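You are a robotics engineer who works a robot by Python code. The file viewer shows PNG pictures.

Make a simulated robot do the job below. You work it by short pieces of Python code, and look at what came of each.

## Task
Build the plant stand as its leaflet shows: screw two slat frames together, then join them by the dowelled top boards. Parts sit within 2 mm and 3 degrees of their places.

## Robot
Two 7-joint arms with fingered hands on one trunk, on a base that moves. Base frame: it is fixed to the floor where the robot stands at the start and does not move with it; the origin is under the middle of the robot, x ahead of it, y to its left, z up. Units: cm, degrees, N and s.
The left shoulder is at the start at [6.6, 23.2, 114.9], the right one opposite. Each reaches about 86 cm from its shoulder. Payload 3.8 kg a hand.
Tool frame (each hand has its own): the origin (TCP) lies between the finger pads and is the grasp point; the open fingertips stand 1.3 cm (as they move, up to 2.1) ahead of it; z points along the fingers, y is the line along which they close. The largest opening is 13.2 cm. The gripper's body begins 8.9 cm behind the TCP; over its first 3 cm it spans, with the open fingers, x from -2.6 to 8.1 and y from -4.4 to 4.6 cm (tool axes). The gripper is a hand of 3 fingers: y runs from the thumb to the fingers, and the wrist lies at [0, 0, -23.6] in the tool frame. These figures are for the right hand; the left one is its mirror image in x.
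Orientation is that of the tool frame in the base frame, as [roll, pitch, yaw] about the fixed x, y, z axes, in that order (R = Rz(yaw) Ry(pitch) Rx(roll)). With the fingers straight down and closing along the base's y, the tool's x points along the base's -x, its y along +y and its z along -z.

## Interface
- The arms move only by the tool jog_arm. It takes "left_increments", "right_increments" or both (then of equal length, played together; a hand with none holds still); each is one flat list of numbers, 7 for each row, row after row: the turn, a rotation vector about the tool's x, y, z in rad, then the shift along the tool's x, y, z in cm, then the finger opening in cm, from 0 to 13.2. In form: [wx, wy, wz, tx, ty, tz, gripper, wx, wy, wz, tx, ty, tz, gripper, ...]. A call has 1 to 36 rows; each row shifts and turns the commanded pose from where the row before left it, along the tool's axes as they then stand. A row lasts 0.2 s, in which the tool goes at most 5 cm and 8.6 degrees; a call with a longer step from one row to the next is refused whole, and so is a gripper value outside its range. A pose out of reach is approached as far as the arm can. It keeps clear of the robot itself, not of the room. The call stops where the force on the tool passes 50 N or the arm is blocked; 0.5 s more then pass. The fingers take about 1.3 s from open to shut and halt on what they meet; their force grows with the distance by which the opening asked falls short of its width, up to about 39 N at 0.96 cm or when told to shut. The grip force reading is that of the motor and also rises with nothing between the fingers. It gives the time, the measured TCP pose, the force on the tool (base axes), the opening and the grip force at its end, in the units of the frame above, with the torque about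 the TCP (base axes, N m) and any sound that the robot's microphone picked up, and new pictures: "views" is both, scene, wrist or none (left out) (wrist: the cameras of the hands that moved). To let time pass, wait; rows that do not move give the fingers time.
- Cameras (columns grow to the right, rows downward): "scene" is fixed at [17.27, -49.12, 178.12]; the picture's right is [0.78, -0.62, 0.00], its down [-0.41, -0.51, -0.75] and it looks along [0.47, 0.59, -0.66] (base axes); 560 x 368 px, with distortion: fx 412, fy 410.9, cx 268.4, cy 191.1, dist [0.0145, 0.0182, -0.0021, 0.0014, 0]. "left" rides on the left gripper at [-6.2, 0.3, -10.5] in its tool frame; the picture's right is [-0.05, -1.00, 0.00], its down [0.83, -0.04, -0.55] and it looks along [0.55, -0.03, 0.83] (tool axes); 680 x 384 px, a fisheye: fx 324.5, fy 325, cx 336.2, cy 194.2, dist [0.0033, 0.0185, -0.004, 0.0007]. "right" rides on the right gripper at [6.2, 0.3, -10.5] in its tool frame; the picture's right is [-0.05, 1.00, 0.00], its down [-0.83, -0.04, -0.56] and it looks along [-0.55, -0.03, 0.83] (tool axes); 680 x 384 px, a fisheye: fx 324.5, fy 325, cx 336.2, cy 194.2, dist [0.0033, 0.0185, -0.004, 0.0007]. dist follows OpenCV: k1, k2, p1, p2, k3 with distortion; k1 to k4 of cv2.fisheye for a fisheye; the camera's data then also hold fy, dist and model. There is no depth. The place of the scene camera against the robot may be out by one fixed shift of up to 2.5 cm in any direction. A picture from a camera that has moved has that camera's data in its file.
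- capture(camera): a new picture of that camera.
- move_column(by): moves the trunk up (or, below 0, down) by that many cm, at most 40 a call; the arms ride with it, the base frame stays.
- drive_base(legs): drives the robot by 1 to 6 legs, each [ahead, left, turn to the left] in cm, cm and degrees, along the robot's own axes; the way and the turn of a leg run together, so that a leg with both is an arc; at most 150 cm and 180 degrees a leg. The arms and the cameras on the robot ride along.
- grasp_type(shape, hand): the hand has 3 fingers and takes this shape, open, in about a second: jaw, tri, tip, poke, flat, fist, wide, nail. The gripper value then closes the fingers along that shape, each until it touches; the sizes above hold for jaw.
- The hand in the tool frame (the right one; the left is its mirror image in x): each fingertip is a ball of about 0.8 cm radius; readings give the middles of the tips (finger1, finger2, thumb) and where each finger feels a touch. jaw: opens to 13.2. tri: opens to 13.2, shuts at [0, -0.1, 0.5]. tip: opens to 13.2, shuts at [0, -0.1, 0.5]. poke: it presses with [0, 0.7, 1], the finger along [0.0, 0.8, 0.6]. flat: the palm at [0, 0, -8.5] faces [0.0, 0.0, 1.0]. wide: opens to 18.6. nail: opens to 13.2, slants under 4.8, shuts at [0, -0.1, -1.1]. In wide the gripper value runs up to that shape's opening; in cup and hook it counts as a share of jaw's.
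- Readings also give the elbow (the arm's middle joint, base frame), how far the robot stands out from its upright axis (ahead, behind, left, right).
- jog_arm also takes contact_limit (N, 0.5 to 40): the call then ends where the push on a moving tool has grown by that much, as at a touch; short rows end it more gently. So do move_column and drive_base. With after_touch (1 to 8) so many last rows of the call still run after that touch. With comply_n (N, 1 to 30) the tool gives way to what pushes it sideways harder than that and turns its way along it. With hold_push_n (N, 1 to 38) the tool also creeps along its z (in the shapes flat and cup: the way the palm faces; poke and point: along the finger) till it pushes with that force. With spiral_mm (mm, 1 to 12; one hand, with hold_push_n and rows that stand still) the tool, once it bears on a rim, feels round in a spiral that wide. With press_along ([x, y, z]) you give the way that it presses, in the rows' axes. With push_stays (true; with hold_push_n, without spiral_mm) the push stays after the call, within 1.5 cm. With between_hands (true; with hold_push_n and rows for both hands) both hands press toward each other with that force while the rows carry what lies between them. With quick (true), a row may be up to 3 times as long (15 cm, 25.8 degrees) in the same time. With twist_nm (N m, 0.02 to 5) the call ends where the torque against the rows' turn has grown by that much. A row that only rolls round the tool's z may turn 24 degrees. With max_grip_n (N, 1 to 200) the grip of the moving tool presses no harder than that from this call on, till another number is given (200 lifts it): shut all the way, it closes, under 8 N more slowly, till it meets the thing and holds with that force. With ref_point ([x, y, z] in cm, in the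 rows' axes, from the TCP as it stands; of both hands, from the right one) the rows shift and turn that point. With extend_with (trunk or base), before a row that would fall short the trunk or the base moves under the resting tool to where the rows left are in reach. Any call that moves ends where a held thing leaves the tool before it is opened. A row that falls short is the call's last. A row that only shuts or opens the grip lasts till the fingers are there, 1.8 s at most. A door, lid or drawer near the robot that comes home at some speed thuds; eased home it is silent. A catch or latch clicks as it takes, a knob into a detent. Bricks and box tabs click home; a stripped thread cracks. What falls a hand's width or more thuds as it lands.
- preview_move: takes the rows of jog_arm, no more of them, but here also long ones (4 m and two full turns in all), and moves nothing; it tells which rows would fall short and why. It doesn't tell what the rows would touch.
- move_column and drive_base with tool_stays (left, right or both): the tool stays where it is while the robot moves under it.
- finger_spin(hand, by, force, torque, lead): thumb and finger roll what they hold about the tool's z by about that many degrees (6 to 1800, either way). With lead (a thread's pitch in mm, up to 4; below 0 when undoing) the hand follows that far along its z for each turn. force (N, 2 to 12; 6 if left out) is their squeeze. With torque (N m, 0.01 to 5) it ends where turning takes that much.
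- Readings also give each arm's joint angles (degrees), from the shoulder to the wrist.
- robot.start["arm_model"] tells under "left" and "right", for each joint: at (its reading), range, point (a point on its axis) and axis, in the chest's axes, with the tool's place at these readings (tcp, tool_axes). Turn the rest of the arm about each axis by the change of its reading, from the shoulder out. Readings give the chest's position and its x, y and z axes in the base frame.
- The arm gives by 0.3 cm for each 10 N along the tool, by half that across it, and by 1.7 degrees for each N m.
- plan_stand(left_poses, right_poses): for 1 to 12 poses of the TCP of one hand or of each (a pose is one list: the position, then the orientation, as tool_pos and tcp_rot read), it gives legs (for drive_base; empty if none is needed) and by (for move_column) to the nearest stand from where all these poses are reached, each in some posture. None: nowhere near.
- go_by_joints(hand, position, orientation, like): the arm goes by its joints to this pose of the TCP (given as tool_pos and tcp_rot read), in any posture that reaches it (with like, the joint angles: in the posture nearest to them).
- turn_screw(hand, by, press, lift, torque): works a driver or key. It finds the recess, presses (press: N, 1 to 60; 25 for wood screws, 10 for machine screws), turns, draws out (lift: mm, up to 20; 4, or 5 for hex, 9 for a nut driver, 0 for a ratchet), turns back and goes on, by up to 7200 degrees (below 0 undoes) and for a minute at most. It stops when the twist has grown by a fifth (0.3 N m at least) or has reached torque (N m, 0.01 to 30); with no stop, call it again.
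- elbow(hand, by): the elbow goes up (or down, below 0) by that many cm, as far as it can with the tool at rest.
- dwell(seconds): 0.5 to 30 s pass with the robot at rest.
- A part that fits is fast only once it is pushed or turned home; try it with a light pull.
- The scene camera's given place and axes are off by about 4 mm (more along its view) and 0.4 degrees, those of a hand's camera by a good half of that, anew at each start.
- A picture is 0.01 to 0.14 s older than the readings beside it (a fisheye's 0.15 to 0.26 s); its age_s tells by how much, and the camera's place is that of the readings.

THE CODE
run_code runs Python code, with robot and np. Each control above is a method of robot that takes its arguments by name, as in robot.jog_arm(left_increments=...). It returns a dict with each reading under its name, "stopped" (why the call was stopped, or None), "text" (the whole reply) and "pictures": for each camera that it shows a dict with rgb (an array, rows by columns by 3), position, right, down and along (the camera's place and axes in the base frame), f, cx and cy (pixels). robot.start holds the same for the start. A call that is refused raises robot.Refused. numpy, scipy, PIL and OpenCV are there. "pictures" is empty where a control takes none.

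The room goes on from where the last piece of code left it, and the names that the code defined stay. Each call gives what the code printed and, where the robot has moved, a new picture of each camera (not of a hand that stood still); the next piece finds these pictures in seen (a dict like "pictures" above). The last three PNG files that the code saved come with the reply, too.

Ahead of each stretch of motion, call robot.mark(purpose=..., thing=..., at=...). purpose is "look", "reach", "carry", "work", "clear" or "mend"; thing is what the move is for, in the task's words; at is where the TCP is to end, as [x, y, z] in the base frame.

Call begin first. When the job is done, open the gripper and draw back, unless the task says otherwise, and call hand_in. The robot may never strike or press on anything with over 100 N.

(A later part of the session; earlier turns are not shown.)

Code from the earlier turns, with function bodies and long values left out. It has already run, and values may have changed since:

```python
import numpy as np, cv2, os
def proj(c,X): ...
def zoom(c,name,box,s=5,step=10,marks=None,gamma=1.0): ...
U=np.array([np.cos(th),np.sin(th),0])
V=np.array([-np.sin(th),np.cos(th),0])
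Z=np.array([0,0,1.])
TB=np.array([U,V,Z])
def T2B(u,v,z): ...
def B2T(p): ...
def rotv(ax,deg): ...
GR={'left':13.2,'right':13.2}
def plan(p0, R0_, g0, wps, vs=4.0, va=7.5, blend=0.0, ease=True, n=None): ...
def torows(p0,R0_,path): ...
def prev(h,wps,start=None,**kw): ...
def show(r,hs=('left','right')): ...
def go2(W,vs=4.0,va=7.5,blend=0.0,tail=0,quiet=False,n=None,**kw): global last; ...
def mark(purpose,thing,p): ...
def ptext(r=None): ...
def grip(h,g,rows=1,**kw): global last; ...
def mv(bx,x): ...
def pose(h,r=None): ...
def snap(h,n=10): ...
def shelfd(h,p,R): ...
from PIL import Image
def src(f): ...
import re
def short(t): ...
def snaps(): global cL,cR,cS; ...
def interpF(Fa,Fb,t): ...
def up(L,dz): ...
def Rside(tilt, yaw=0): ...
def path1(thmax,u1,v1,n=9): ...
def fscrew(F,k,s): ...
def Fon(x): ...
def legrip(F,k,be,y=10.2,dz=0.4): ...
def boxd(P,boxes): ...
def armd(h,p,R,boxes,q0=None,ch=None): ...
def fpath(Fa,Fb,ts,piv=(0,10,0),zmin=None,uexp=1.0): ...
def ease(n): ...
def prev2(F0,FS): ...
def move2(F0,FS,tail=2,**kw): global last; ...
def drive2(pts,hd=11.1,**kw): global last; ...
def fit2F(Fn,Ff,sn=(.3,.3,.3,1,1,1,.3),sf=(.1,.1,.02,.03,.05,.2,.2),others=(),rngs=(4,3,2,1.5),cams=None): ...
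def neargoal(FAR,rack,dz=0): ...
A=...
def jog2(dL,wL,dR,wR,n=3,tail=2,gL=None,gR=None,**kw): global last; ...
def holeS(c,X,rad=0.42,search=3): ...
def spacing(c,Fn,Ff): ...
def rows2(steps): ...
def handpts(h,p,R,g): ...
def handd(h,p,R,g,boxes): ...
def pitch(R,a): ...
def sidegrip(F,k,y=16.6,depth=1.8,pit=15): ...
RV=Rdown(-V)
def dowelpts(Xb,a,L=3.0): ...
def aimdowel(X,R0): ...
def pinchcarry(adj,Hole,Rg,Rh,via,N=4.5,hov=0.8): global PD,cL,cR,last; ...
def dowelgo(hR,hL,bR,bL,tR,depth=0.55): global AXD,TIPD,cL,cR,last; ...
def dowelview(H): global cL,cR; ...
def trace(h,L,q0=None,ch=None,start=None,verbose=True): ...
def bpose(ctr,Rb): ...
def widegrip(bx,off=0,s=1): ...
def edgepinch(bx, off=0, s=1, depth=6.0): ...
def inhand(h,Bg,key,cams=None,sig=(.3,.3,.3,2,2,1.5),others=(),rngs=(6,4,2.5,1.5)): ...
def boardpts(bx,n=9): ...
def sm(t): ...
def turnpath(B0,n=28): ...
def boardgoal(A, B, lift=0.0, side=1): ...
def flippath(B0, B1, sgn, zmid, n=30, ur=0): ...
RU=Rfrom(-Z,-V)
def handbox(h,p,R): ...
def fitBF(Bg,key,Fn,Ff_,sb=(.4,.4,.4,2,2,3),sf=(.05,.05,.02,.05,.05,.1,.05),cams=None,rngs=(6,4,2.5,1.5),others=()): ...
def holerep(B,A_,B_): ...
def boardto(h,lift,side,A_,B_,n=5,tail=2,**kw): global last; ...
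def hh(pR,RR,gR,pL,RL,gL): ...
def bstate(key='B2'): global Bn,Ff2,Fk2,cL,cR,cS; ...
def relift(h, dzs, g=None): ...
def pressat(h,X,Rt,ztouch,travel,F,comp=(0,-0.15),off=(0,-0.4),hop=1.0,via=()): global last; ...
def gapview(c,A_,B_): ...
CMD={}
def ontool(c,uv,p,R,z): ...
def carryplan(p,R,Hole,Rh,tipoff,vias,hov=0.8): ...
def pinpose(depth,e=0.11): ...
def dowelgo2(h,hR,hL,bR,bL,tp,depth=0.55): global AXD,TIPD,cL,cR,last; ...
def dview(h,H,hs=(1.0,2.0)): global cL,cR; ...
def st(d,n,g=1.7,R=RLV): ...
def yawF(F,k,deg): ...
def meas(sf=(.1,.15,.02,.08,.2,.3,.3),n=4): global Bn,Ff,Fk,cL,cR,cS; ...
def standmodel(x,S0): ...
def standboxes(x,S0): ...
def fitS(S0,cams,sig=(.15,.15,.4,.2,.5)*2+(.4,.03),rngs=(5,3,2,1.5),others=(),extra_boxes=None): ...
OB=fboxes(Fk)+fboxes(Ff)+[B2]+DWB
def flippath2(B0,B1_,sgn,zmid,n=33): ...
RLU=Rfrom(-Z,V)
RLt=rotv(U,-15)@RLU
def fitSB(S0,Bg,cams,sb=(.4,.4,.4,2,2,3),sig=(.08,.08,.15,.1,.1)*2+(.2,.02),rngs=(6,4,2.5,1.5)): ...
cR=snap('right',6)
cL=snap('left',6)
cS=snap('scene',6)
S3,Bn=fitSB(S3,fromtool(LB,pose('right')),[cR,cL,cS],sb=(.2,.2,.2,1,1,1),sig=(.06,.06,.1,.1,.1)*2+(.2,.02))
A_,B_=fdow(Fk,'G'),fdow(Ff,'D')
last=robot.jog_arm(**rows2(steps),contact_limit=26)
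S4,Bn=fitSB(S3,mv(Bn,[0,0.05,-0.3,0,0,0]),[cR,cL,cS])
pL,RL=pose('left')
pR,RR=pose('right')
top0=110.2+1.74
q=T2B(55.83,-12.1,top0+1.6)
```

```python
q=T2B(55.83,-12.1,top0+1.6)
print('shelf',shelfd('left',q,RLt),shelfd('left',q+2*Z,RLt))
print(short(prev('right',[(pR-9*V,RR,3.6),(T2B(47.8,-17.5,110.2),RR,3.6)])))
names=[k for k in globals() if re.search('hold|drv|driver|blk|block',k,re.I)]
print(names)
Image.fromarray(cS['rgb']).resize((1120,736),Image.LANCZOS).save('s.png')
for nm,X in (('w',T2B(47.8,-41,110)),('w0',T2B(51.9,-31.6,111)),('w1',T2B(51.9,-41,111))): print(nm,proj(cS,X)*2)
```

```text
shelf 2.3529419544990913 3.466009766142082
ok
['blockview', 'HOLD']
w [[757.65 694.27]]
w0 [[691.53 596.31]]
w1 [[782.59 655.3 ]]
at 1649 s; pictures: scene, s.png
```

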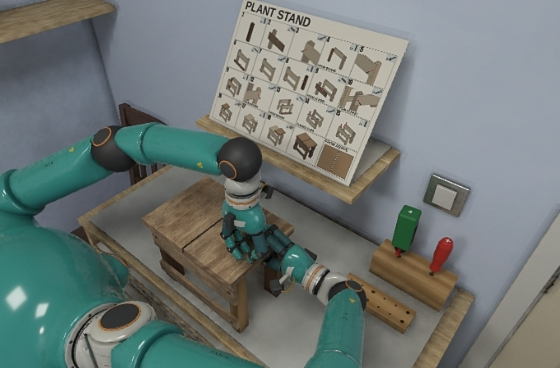

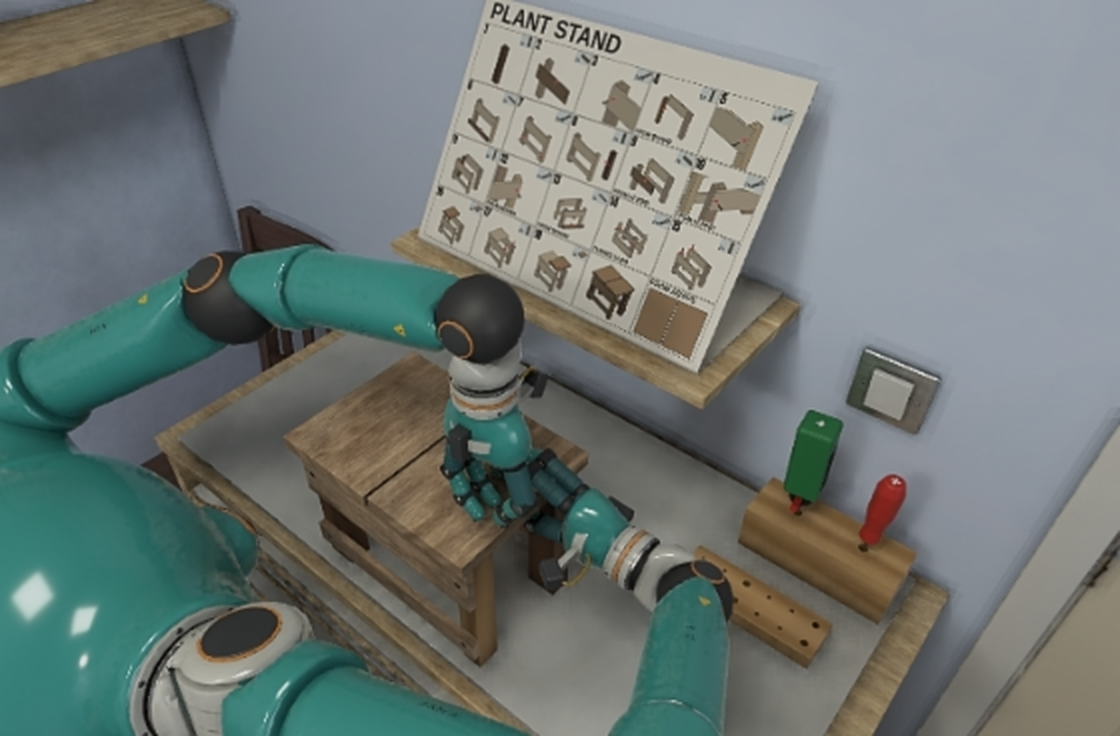

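```python
pR,RR=pose('right'); pL,RL=pose('left')
goalR=T2B(48.0,-19.0,110.2)
P=[(pR,RR,g) for g in (1.4,2.2,3.0,3.6)]
P2=plan(pR,RR,3.6,[(pR-7.5*V,RR,3.6),(goalR,RR,3.6)],vs=2.5,blend=1.0)
print([hh(p_,R_,3.6,pL,RL,0.7) for p_,R_,g_ in P2])
print([handd('right',p_,R_,3.6,OB[:9]) for p_,R_,g_ in P2])
mark('clear','second top board',goalR)
last=robot.jog_arm(right_increments=torows(pR,RR,P+P2+[P2[-1]]),contact_limit=12); GR['right']=3.6; show(last,('left','right')); ptext()
snaps()
S4,Bn=fitSB(S3,Bn,[cR,cL,cS])
gapview(cR,A_,B_)
```

```text
[1.8, 1.91, 2.78, 2.94, 2.87, 3.1, 3.48]
[1.39, 1.54, 1.71, 2.85, 4.91, 5.77, 5.88]
left T [ 46.01 -11.41 113.56] rot [-179.9, 0.0, -168.9] F [-1.2, -0.9, 18.7] w 0.63 gf 0.1 J [148.0, -3.1, -69.8, 42.9, -63.6, 102.2, -7.5]
right T [ 48.02 -18.99 110.17] rot [87.7, -1.2, -168.1] F [0.3, 0.8, -0.1] w 3.56 gf 0.1 J [92.0, 114.0, -99.8, 100.3, 17.5, 90.5, 63.2]
left_touch: [[-1.37, 0.95, 1.47], [1.05, 0.94, 1.39], [-0.17, -1.45, 1.34]]
stops so far: 2, the hardest at 83 N
fit [('right', 579, 0.23, 0.95), ('left', 92, 0.12, 1.0), ('scene', 519, 0.16, 0.92)] holes []
 x [-0.02  0.01 -0.09  0.51  0.31  0.24 -0.03  0.01 -0.04  0.07  0.06  0.07 -0.01  0.31  0.01 -0.    0.18 -0.01] sd [0.04 0.04 0.02 0.07 0.07 0.1  0.03 0.04 0.06 0.06 0.08 0.04 0.04 0.07 0.07 0.08 0.07 0.02] cam [ 0.16 -0.04  0.1  -0.07  0.12 -0.05  0.02  0.01  0.05 -0.02  0.03  0.05  0.    0.   -0.01 -0.    0.   -0.  ]
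ctr [ 49.49  -6.64 111.45] rpy [ 179.77    0.24 -179.85] hole-dowel near [-0.01 -0.12  0.36] far [-0.02 -0.06  0.41] spacing 13.00
near [42.98  0.71  0.03  0.08  0.27] far [56.01  0.65  0.07 -0.03 -0.15] [-0.11 90.22]
at 1657 s; pictures: scene, right, a.png
```

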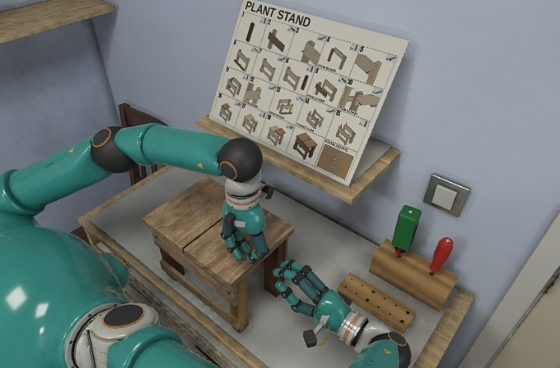

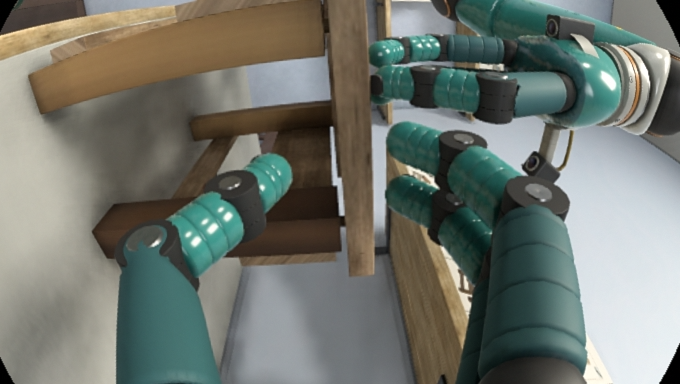

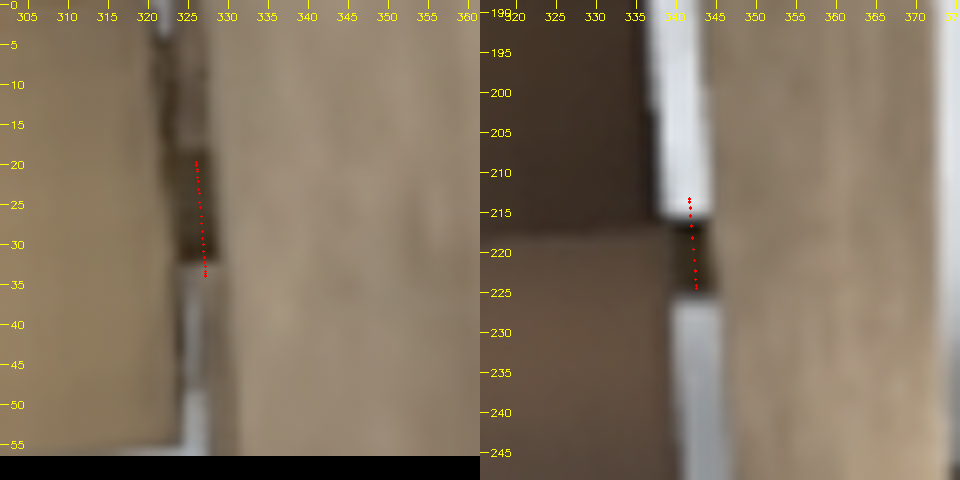

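```python
pL,RL=pose('left')
mark('work','second top board',pL-0.4*Z)
rows=st((0,-0.1,-1.25),6,GR['left'],RL)+[0,0,0,0,0,0,GR['left']]*2
last=robot.jog_arm(left_increments=rows,contact_limit=20); show(last,('left',)); ptext(); print(last['left_fingertips'])
snaps()
S4,Bn=fitSB(S3,mv(Bn,[0,0,-0.1,0,0,0]),[cR,cL,cS])
gapview(cR,A_,B_)
```

```text
STOPPED stopped in row 8 (left hand): the force on the tool changed by as much as was asked; the commanded pose now lies on the row's line, as far along as the tool got
left T [ 46.11 -11.5  113.4 ] rot [-179.4, 0.4, -168.8] F [0.0, -0.6, 4.6] w 0.37 gf 0.1 J [147.9, -2.7, -69.8, 43.9, -63.9, 101.5, -6.8]
left_touch: [[-1.04, 1.3, 1.6], [1.22, 1.1, 1.6], -]
stops so far: 2, the hardest at 83 N
stopped in row 8 (left hand): the force on the tool changed by as much as was asked; the commanded pose now lies on the row's line, as far along as the tool got
[[-1.19, 1.23, 0.66], [1.13, 1.17, 0.67], [0.02, -1.34, 0.54]]
fit [('right', 500, 0.22, 0.95), ('left', 92, 0.16, 1.0), ('scene', 515, 0.2, 0.9)] holes []
 x [ 0.    0.1  -0.23 -0.68  0.    0.01 -0.02  0.02 -0.08 -0.04  0.03  0.05  0.01  0.29 -0.01  0.02  0.13  0.  ] sd [0.04 0.04 0.02 0.08 0.08 0.1  0.03 0.04 0.06 0.06 0.08 0.04 0.04 0.07 0.07 0.08 0.16 0.02] cam [ 0.01  0.13  0.14 -0.11  0.1  -0.05  0.06  0.11  0.15 -0.11  0.02  0.01 -0.    0.   -0.01 -0.   -0.   -0.  ]
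ctr [ 49.49  -6.54 111.12] rpy [-179.55    0.23 -179.83] hole-dowel near [ 0.04 -0.05  0.07] far [ 0.02 -0.    0.12] spacing 13.00
near [42.99  0.72 -0.01 -0.03  0.24] far [55.99  0.67  0.04 -0.05 -0.13] [-0.16 90.23]
at 1659 s; pictures: scene, a.png
```

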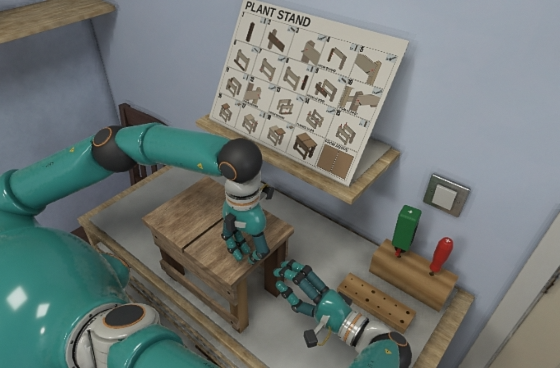

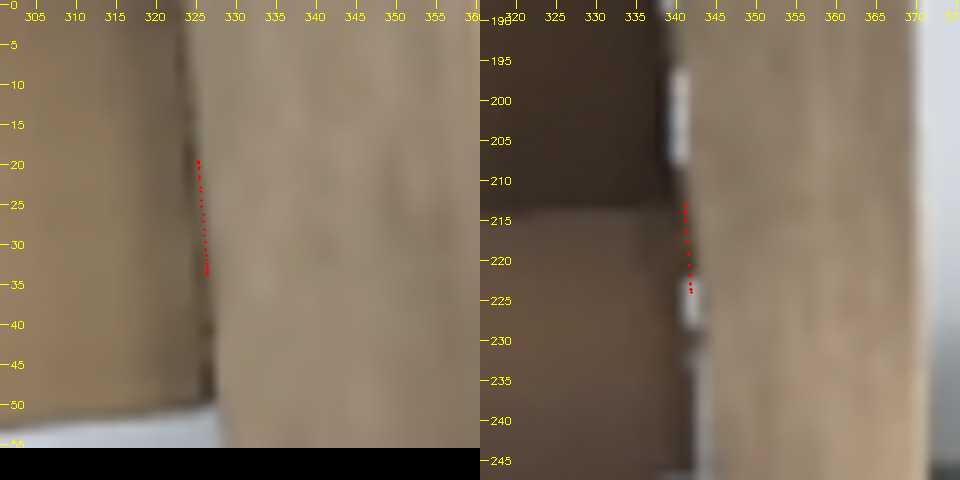

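```python
Rt=rotv(-U,12)@RLU
CMD['left']=None
zt=top0+0.13+1.58
q=T2B(55.6,-11.17-0.8,zt)
print('shelf',shelfd('left',q+Z,Rt),shelfd('left',q-0.4*Z,Rt),'hands',hh(*pose('right'),3.6,q-0.3*Z,Rt,0.6))
print(short(prev('left',[(pose('left')[0]+Z,pose('left')[1],0.6),(q+Z,Rt,0.6),(q-2.4*Z,Rt,0.6)])))
```

```text
shelf 3.152613535065129 2.5536438549350504 hands 6.74
ok
at 1659 s; pictures: scene
```

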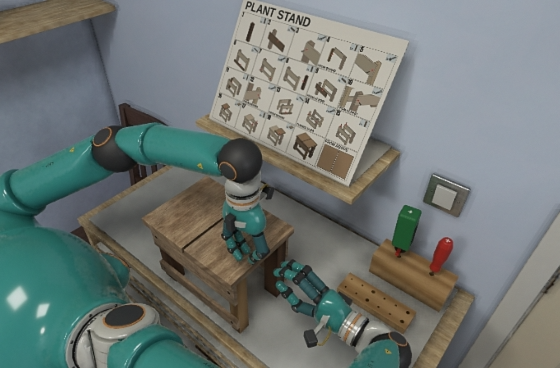

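```python
mark('work','second top board',q)
pressat('left',B_,Rt,zt,2.1,38,comp=(0,-0.2),off=(-0.1,-0.75),hop=1.0)
snaps()
S4,Bn=fitSB(S3,mv(Bn,[0,0,-0.05,0,0,0]),[cR,cL,cS])
gapview(cR,A_,B_)
```

```text
left T [ 55.75 -11.52 113.12] rot [-167.3, 0.3, -168.6] F [-1.3, 5.4, 34.4] w 0.61 gf 0.0 J [141.0, 0.4, -69.9, 35.2, -67.4, 93.1, -20.2]
[[-1.14, 0.72, 0.43], [1.19, 0.75, 0.33], [0.0, -1.16, 0.34]] [-1.35, 6.13, 32.85]
left_touch: [[-0.98, 0.52, 1.17], [1.32, 0.46, 1.21], -]
stops so far: 2, the hardest at 83 N
fit [('right', 470, 0.21, 0.94), ('left', 294, 0.17, 0.94), ('scene', 532, 0.13, 0.91)] holes []
 x [ 0.01 -0.13  0.06  1.1   0.26 -0.33 -0.01 -0.   -0.18  0.09  0.07  0.09 -0.01  0.13  0.05 -0.08  0.13 -0.01] sd [0.03 0.03 0.02 0.15 0.07 0.07 0.03 0.04 0.06 0.06 0.08 0.04 0.04 0.05 0.06 0.07 0.18 0.02] cam [ 0.11  0.01  0.09 -0.03  0.17 -0.08  0.06  0.01  0.05  0.01  0.06  0.02 -0.01  0.01 -0.01 -0.   -0.01 -0.  ]
ctr [ 49.5   -6.66 111.13] rpy [179.36  -0.03 179.83] hole-dowel near [-0.03 -0.09  0.02] far [-0.04 -0.09  0.02] spacing 13.00
near [43.01  0.7  -0.1   0.1   0.28] far [56.04  0.65 -0.11  0.01 -0.23] [-0.16 90.22]
at 1664 s; pictures: scene, left, a.png
```

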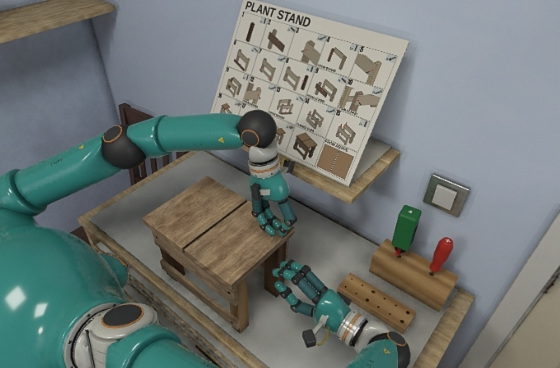

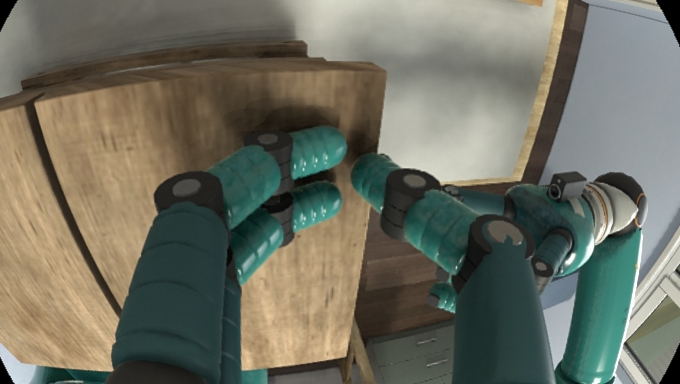

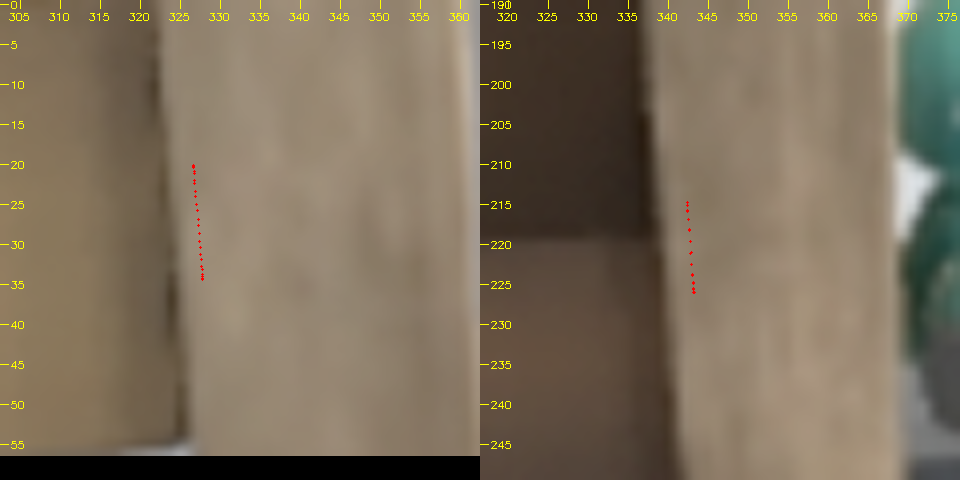

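```python
cR=snap('right',20)
zoom(cR,'a.png',(295,0,365,70),10,5,gamma=0.8)
g=cR['rgb'].astype(float).mean(2)
for r in (5,15,25,35,45,52): print(r,np.round(g[r,317:331]).astype(int))
print()
for r in (200,210,225,235,245): print(r,np.round(g[r,333:346]).astype(int))
```

```text
5 [ 58  57  55  54  52  53  85  99  99  97  97  97  98 101]
15 [ 61  60  58  56  52  52  64  88 100 100  98  99 101 103]
25 [ 71  68  65  65  64  59  51  72  89  99 104 105 106 106]
35 [ 70  66  62  62  61  59  53  41  70  96 103 108 110 111]
45 [ 74  69  65  63  63  62  61  57  56  73  95 101 102 102]
52 [72 68 65 64 63 63 62 58 39 58 88 96 97 97]

200 [23 22 20 18 31 55 85 88 88 86 87 87 89]
210 [20 19 19 16 14 32 67 82 87 85 86 86 86]
225 [37 35 34 34 33 30 32 63 85 92 91 91 91]
235 [ 46  44  42  37  36  35  34  49  73  99 104 104 102]
245 [41 40 38 35 33 30 29 29 47 76 90 94 95]
at 1664 s; pictures: a.png
```

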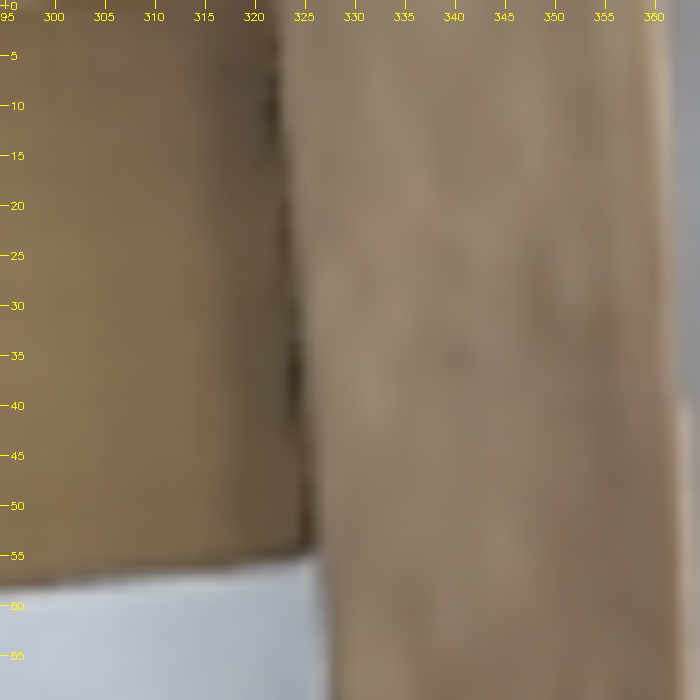

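```python
zt=top0+1.45
q=T2B(43.0,-11.3,zt)
print(short(prev('left',[(pose('left')[0]+Z,pose('left')[1],0.6),(q+Z,RLU,0.6),(q-2.4*Z,RLU,0.6)])), hh(*pose('right'),3.6,q-0.3*Z,RLU,0.6))
mark('work','second top board',q)
pressat('left',A_,RLU,zt,2.1,39,comp=(0,-0.15),off=(0.0,-0.25),hop=1.0)
snaps()
S4,Bn=fitSB(S3,Bn,[cR,cL,cS])
gapview(cR,A_,B_)
g=cR['rgb'].astype(float).mean(2)
for r in (5,15,25,35,45,52): print(r,np.round(g[r,317:331]).astype(int))
```

```text
ok 4.38
left T [ 43.01 -11.49 112.81] rot [-179.2, -0.1, -168.7] F [0.2, 0.4, 36.5] w 0.97 gf 16.2 J [147.2, -0.9, -68.5, 52.6, -63.0, 99.3, 0.1]
[[-1.23, 0.49, 0.2], [1.17, 0.59, 0.17], [-0.02, -0.56, 0.06]] [0.57, 0.14, 36.84]
left_touch: [[-1.2, 0.32, 1.05], [1.04, 0.25, 1.01], [-0.12, -0.58, 1.08]]
stops so far: 2, the hardest at 83 N
fit [('right', 472, 0.22, 0.95), ('left', 66, 0.15, 0.98), ('scene', 485, 0.17, 0.89)] holes []
 x [-0.04  0.04 -0.01 -0.09  0.02  0.1  -0.03  0.01 -0.16  0.08  0.02  0.06 -0.01  0.19  0.03 -0.    0.01 -0.  ] sd [0.04 0.04 0.03 0.26 0.08 0.14 0.03 0.04 0.06 0.06 0.08 0.04 0.04 0.07 0.07 0.08 0.17 0.02] cam [ 0.06  0.07  0.11 -0.09  0.15 -0.1   0.02  0.04 -0.   -0.01  0.02 -0.02 -0.01  0.01 -0.01 -0.01 -0.01  0.  ]
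ctr [ 49.46  -6.62 111.12] rpy [179.45  -0.05 179.93] hole-dowel near [-0.04 -0.09  0.02] far [-0.04 -0.06  0.01] spacing 12.99
near [42.99  0.71 -0.09  0.09  0.23] far [56.    0.65 -0.06 -0.01 -0.15] [-0.28 90.23]
5 [ 55  53  53  52  48  48  84  99  99  98  98  98  98 100]
15 [ 63  61  60  58  58  57  59  83  98  98  95  97  99 101]
25 [ 71  67  65  64  61  57  56  65  84 100 106 107 106 105]
35 [ 71  67  64  62  61  61  54  39  64  89  97 103 106 108]
45 [73 69 65 63 62 62 61 59 50 65 90 95 94 93]
52 [75 71 67 62 60 59 57 51 45 59 80 90 91 91]
at 1669 s; pictures: scene, left, a.png
```

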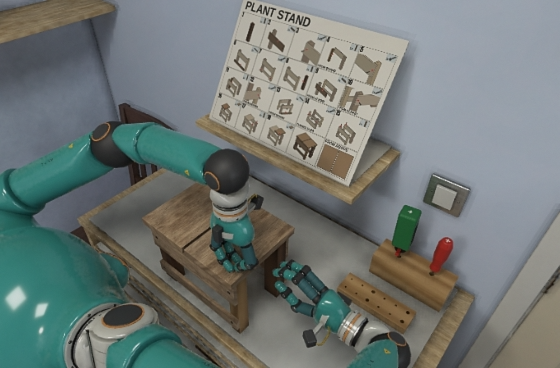

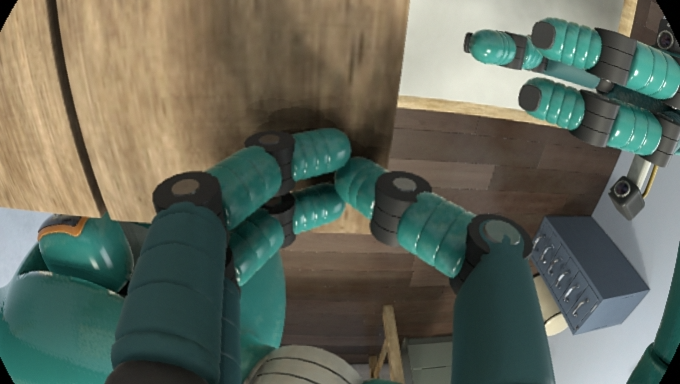

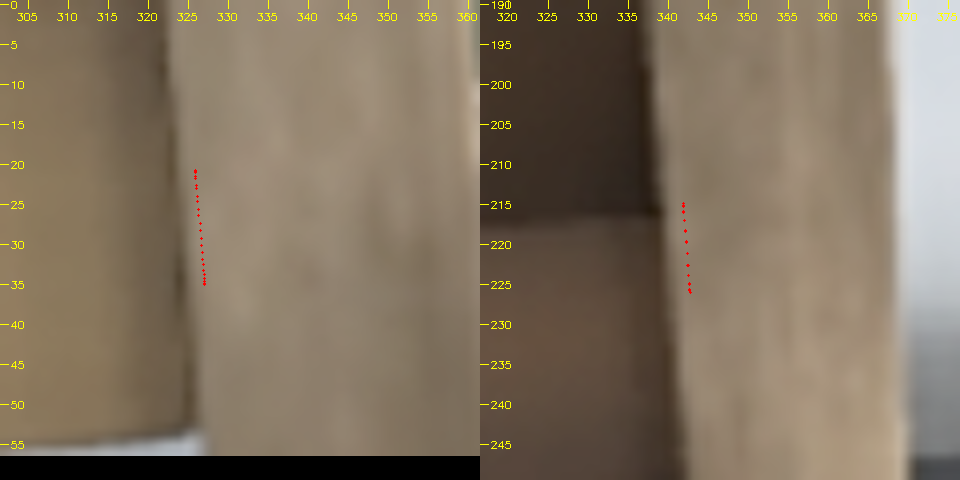

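```python
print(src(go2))
pR,RR=pose('right'); pL,RL=pose('left')
gL=T2B(41,10,127); gR=T2B(49.5,-11.9,110.88)
WL=[(pL+3.5*Z,RLU,1.5),(gL,RLU,8.0)]
WR=[(T2B(49.2,-16.0,110.88),RR,3.6),(gR,RR,3.6)]
print(short(prev('left',WL)),short(prev('right',WR)))
PL=plan(pL,RL,GR['left'],WL,vs=3.5,blend=1.0); PR=plan(pR,RR,3.6,WR,vs=1.5,blend=0.5)
print(len(PL),len(PR))
n=max(len(PL),len(PR)+2); PL+= [PL[-1]]*(n-len(PL)); PR=[(pR,RR,3.6)]*(n-len(PR))+PR
print([hh(a[0],a[1],3.6,b[0],b[1],b[2]) for a,b in zip(PR,PL)])
print([handd('right',*a,OB[:9]+[Bn]) for a in PR])
```

```text
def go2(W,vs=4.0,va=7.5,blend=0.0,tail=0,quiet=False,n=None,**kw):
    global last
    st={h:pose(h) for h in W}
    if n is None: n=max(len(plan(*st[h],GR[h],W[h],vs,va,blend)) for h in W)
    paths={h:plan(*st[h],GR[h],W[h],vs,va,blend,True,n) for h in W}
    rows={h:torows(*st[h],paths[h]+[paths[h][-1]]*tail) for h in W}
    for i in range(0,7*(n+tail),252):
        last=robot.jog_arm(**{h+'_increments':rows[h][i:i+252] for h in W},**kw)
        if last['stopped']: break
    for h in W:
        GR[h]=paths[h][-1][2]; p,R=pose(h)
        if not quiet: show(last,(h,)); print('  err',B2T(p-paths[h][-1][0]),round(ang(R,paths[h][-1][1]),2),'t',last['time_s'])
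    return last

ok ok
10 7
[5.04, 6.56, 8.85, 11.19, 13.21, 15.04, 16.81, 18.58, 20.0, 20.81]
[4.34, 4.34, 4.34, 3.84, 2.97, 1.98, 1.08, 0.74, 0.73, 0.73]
at 1669 s; pictures: scene
```

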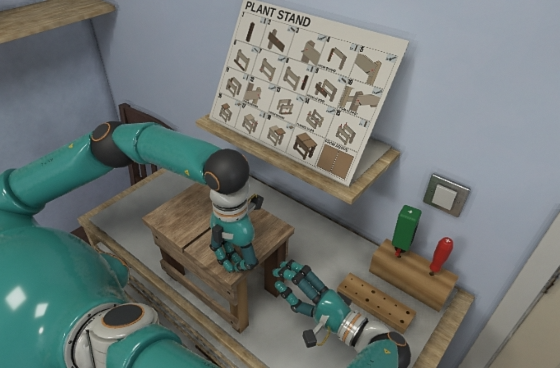

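```python
pc,Rc=CMD['left']
PL=plan(pc,Rc,GR['left'],[(pL+3.5*Z,RLU,1.5),(gL,RLU,8.0)],vs=3.2,blend=1.0)
PR=plan(pR,RR,3.6,WR,vs=1.5,blend=0.5)
n=max(len(PL),len(PR)+3); PL+=[PL[-1]]*(n-len(PL)); PR=[(pR,RR,3.6)]*(n-len(PR))+PR
mark('reach','second top board',gR)
last=robot.jog_arm(left_increments=torows(pc,Rc,PL+[PL[-1]]),right_increments=torows(pR,RR,PR+[PR[-1]])); GR['left']=8.0; CMD['left']=None
show(last,('left','right'))
if not last['stopped']:
    grip('right',0.0,max_grip_n=20); show(last,('right',)); ptext()
snaps(); cR0=cR; cS0=cS
S4,Bn=fitSB(S3,Bn,[cR,cL,cS])
```

```text
left T [ 40.8   10.07 126.98] rot [-179.9, -0.1, -168.7] F [0.1, 0.0, -0.8] w 7.79 gf 0.0 J [151.6, 37.2, -63.4, 85.2, -45.0, 109.9, 6.3]
right T [ 49.73 -11.9  110.9 ] rot [87.7, -1.2, -168.0] F [0.8, 0.0, -0.8] w 3.56 gf 0.1 J [93.7, 111.7, -95.9, 110.4, 19.0, 77.0, 64.4]
right grip 1.51 19.5 F [-0.2, 2.2, 0.6] tips [[1.23, 1.57, 0.47], [-1.18, 1.48, 0.54], [0.01, -1.43, 0.23]] 
right_touch: [[1.13, 0.88, 0.33], [-1.2, 0.96, 0.54], [0.0, -0.74, 0.39]]
stops so far: 2, the hardest at 83 N
right T [ 49.7  -11.93 110.7 ] rot [87.6, -1.2, -168.0] F [-0.2, 2.2, 0.6] w 1.51 gf 19.5 J [93.7, 111.7, -95.9, 110.4, 19.1, 77.0, 64.3]
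right_touch: [[1.13, 0.88, 0.33], [-1.2, 0.96, 0.54], [0.0, -0.74, 0.39]]
stops so far: 2, the hardest at 83 N
fit [('right', 350, 0.17, 0.91), ('left', 122, 0.19, 0.95), ('scene', 540, 0.16, 0.91)] holes []
 x [ 0.05  0.03 -0.04 -0.1   0.1   0.08 -0.   -0.03 -0.16  0.06 -0.01  0.03 -0.02  0.12  0.06 -0.05  0.02 -0.  ] sd [0.04 0.04 0.03 0.23 0.07 0.13 0.03 0.04 0.07 0.06 0.08 0.04 0.04 0.07 0.07 0.07 0.17 0.02] cam [ 0.14 -0.01  0.14 -0.09  0.09 -0.03  0.01  0.05  0.01 -0.02  0.03 -0.01  0.    0.02  0.   -0.01 -0.   -0.01]
ctr [ 49.51  -6.59 111.08] rpy [ 179.55   -0.15 -179.99] hole-dowel near [ 0.   -0.04 -0.  ] far [ 0.04 -0.01 -0.03] spacing 12.94
near [43.01  0.67 -0.08  0.06  0.2 ] far [55.98  0.65 -0.12  0.02 -0.19] [-0.27 90.23]
at 1674 s; pictures: scene, right, left
```

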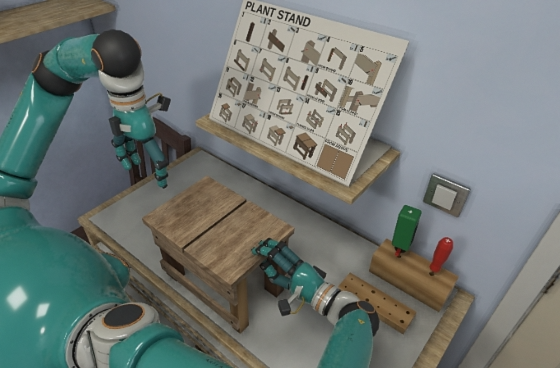

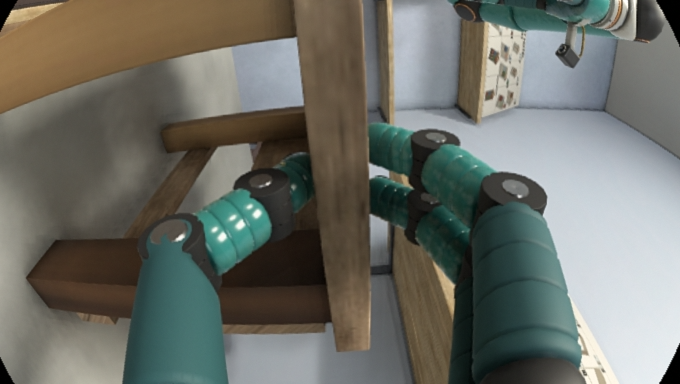

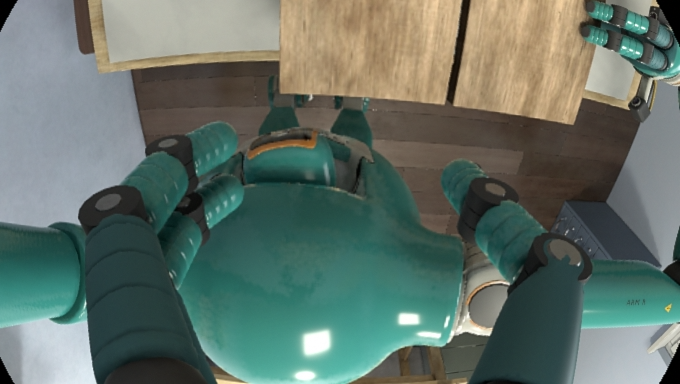

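```python
pR,RR=pose('right')
mark('work','second top board',pR+0.55*Z)
rows=st((0,0,0.55),4,0.0,RR)+[0,0,0,0,0,0,0.0]*3
last=robot.jog_arm(right_increments=rows); show(last,('right',)); ptext(); print(last.get('right_mean force'))
cR=snap('right'); cS=snap('scene')
a=np.hstack([cR0['rgb'][:,230:400],cR['rgb'][:,230:400]]); Image.fromarray(a).resize((1020,1152),Image.LANCZOS).save('a.png')
b=np.hstack([cS0['rgb'][170:345,135:320],cS['rgb'][170:345,135:320]]); Image.fromarray(b).resize((1480,700),Image.LANCZOS).save('b.png')
```

```text
right T [ 49.68 -11.93 111.17] rot [88.0, -1.1, -168.2] F [-1.2, 2.0, -7.9] w 1.44 gf 19.9 J [93.9, 112.0, -95.4, 110.5, 18.9, 76.9, 65.2]
right_touch: [[1.17, 0.84, 0.36], [-1.21, 0.74, 0.43], [-0.04, -0.94, 0.36]]
stops so far: 2, the hardest at 83 N
[-0.59, 1.69, -8.14]
at 1675 s; pictures: scene, right, a.png, b.png
```

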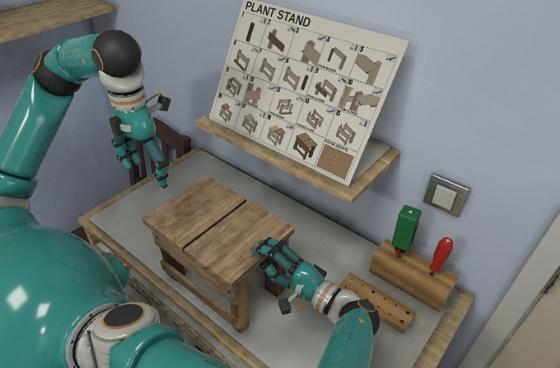

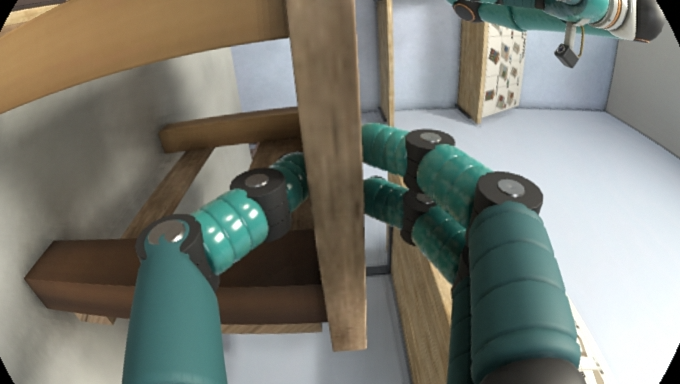

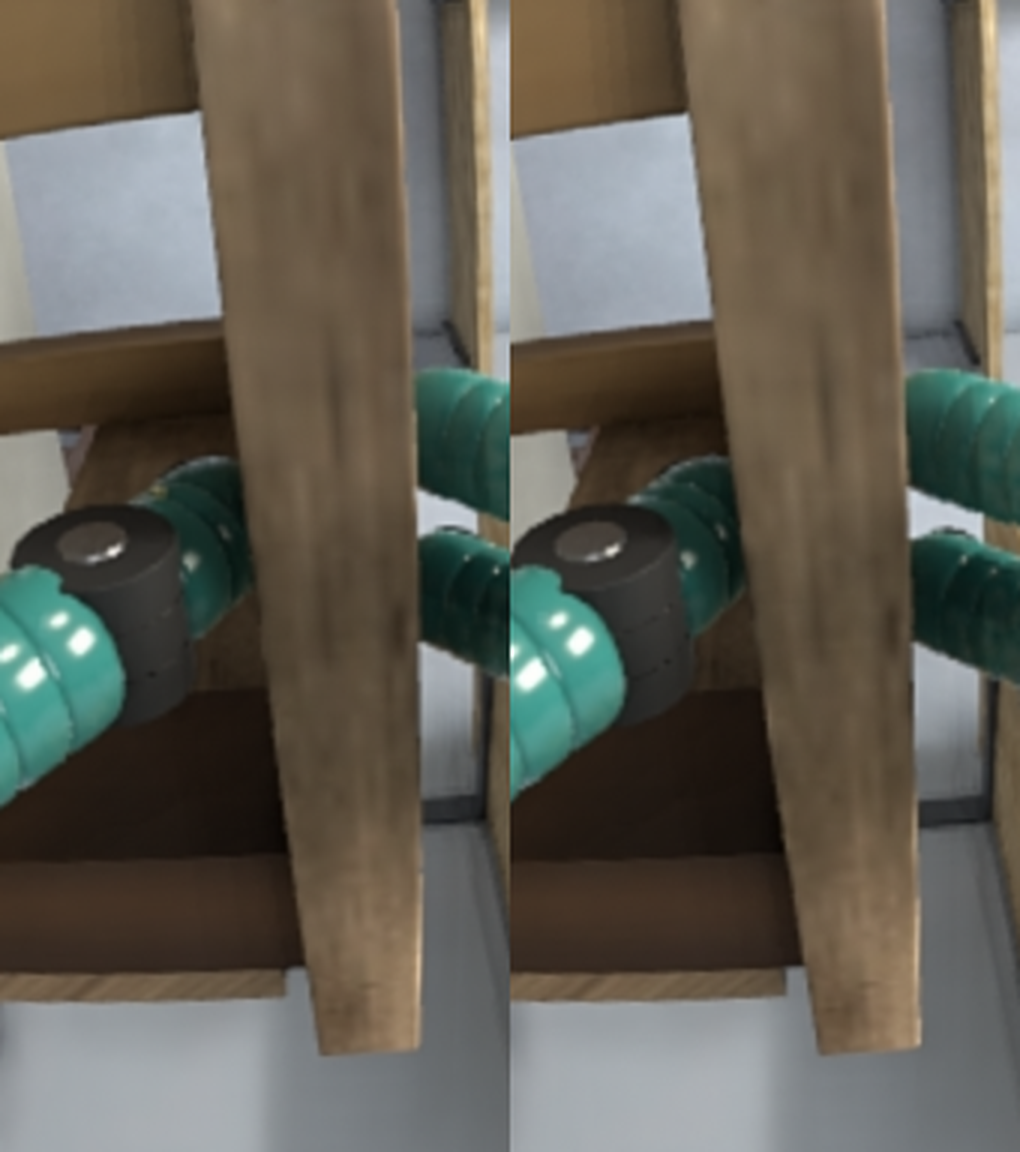

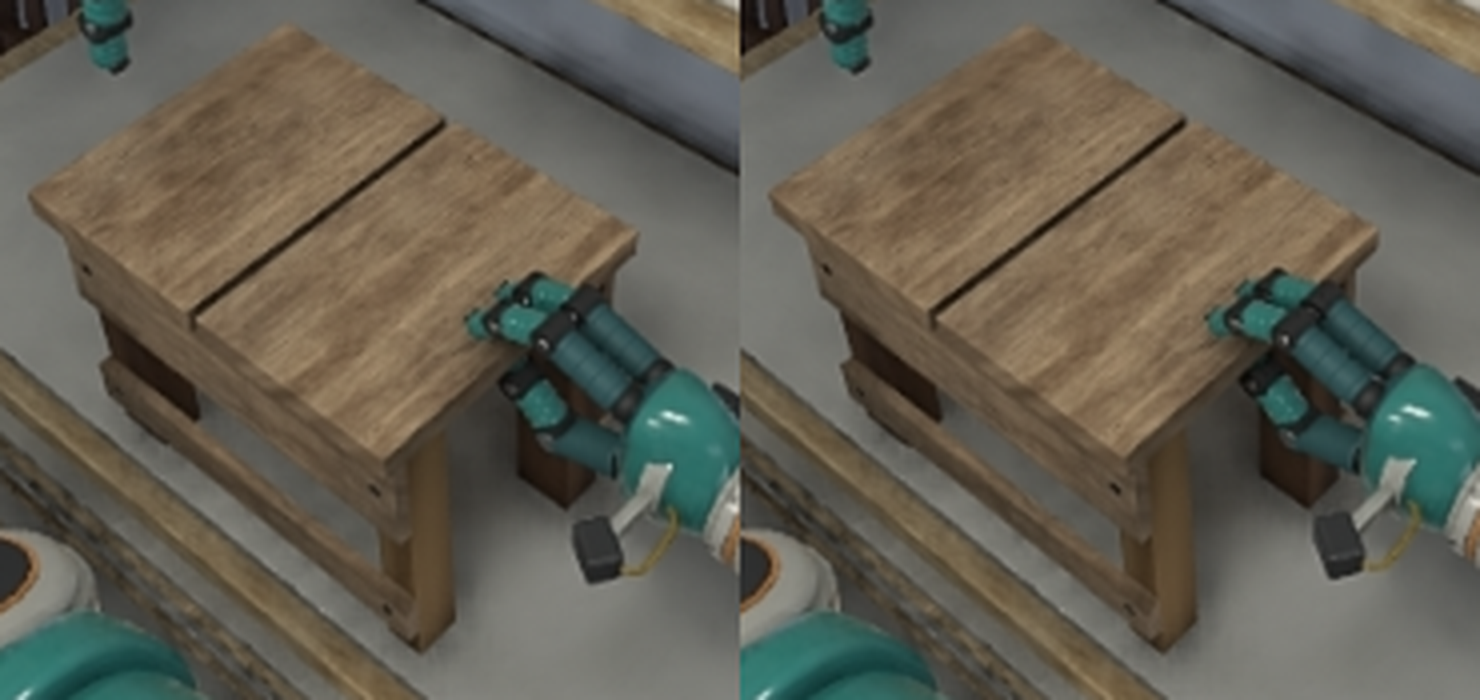

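```python
pR1,RR1=pose('right')
goalR=T2B(47.5,-21.0,110.2)
mark('clear','second top board',goalR)
rows=st((0,0,-0.55),3,0.0,RR)+[0,0,0,0,0,0,0.0]
P=[(pR,RR,g) for g in (1.4,2.2,3.0,3.8)]
P2=plan(pR,RR,3.8,[(pR-4.0*V,RR,4.2),(goalR,RR,7.0)],vs=2.5,blend=1.0)
print([handd('right',*a,OB[:9]+[Bn]) for a in P2])
last=robot.jog_arm(right_increments=rows+torows(pR,RR,P+P2+[P2[-1]])); GR['right']=7.0; show(last,('right',)); ptext()
snaps()
S4,Bn=fitSB(S3,Bn,[cR,cL,cS])
zoom(cR,'a.png',(280,0,400,300),4,20,gamma=0.8)
gapview(cR,A_,B_); import shutil; shutil.copy('a.png','g.png')
Image.fromarray(cS['rgb'][150:350,120:330]).resize((1050,1000),Image.LANCZOS).save('b.png')
```

```text
[0.81, 1.05, 2.57, 4.49, 6.03, 6.91]
right T [ 47.49 -21.12 110.19] rot [87.8, -1.3, -168.1] F [0.1, 0.1, -0.8] w 6.91 gf 0.0 J [88.1, 114.9, -97.2, 97.4, 17.7, 94.4, 63.0]
stops so far: 2, the hardest at 83 N
fit [('right', 474, 0.22, 0.94), ('left', 130, 0.2, 0.91), ('scene', 593, 0.17, 0.92)] holes []
 x [ 0.02 -0.12  0.02  0.07 -0.21 -0.04  0.02 -0.11 -0.06  0.06  0.06  0.1  -0.12  0.25  0.04 -0.02 -0.01 -0.  ] sd [0.04 0.04 0.03 0.2  0.08 0.13 0.03 0.04 0.06 0.06 0.08 0.04 0.04 0.06 0.07 0.08 0.17 0.02] cam [ 0.1  -0.02  0.12 -0.08  0.18 -0.04 -0.02  0.03  0.04 -0.03  0.01  0.02 -0.02  0.01  0.   -0.   -0.02 -0.  ]
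ctr [ 49.53  -6.71 111.09] rpy [179.48   0.05 179.98] hole-dowel near [-0.02 -0.05 -0.01] far [-0.02 -0.03 -0.  ] spacing 12.99
near [43.03  0.59  0.02  0.06  0.27] far [56.04  0.54  0.    0.   -0.17] [-0.3  90.23]
at 1679 s; pictures: scene, right, a.png, g.png, b.png
```

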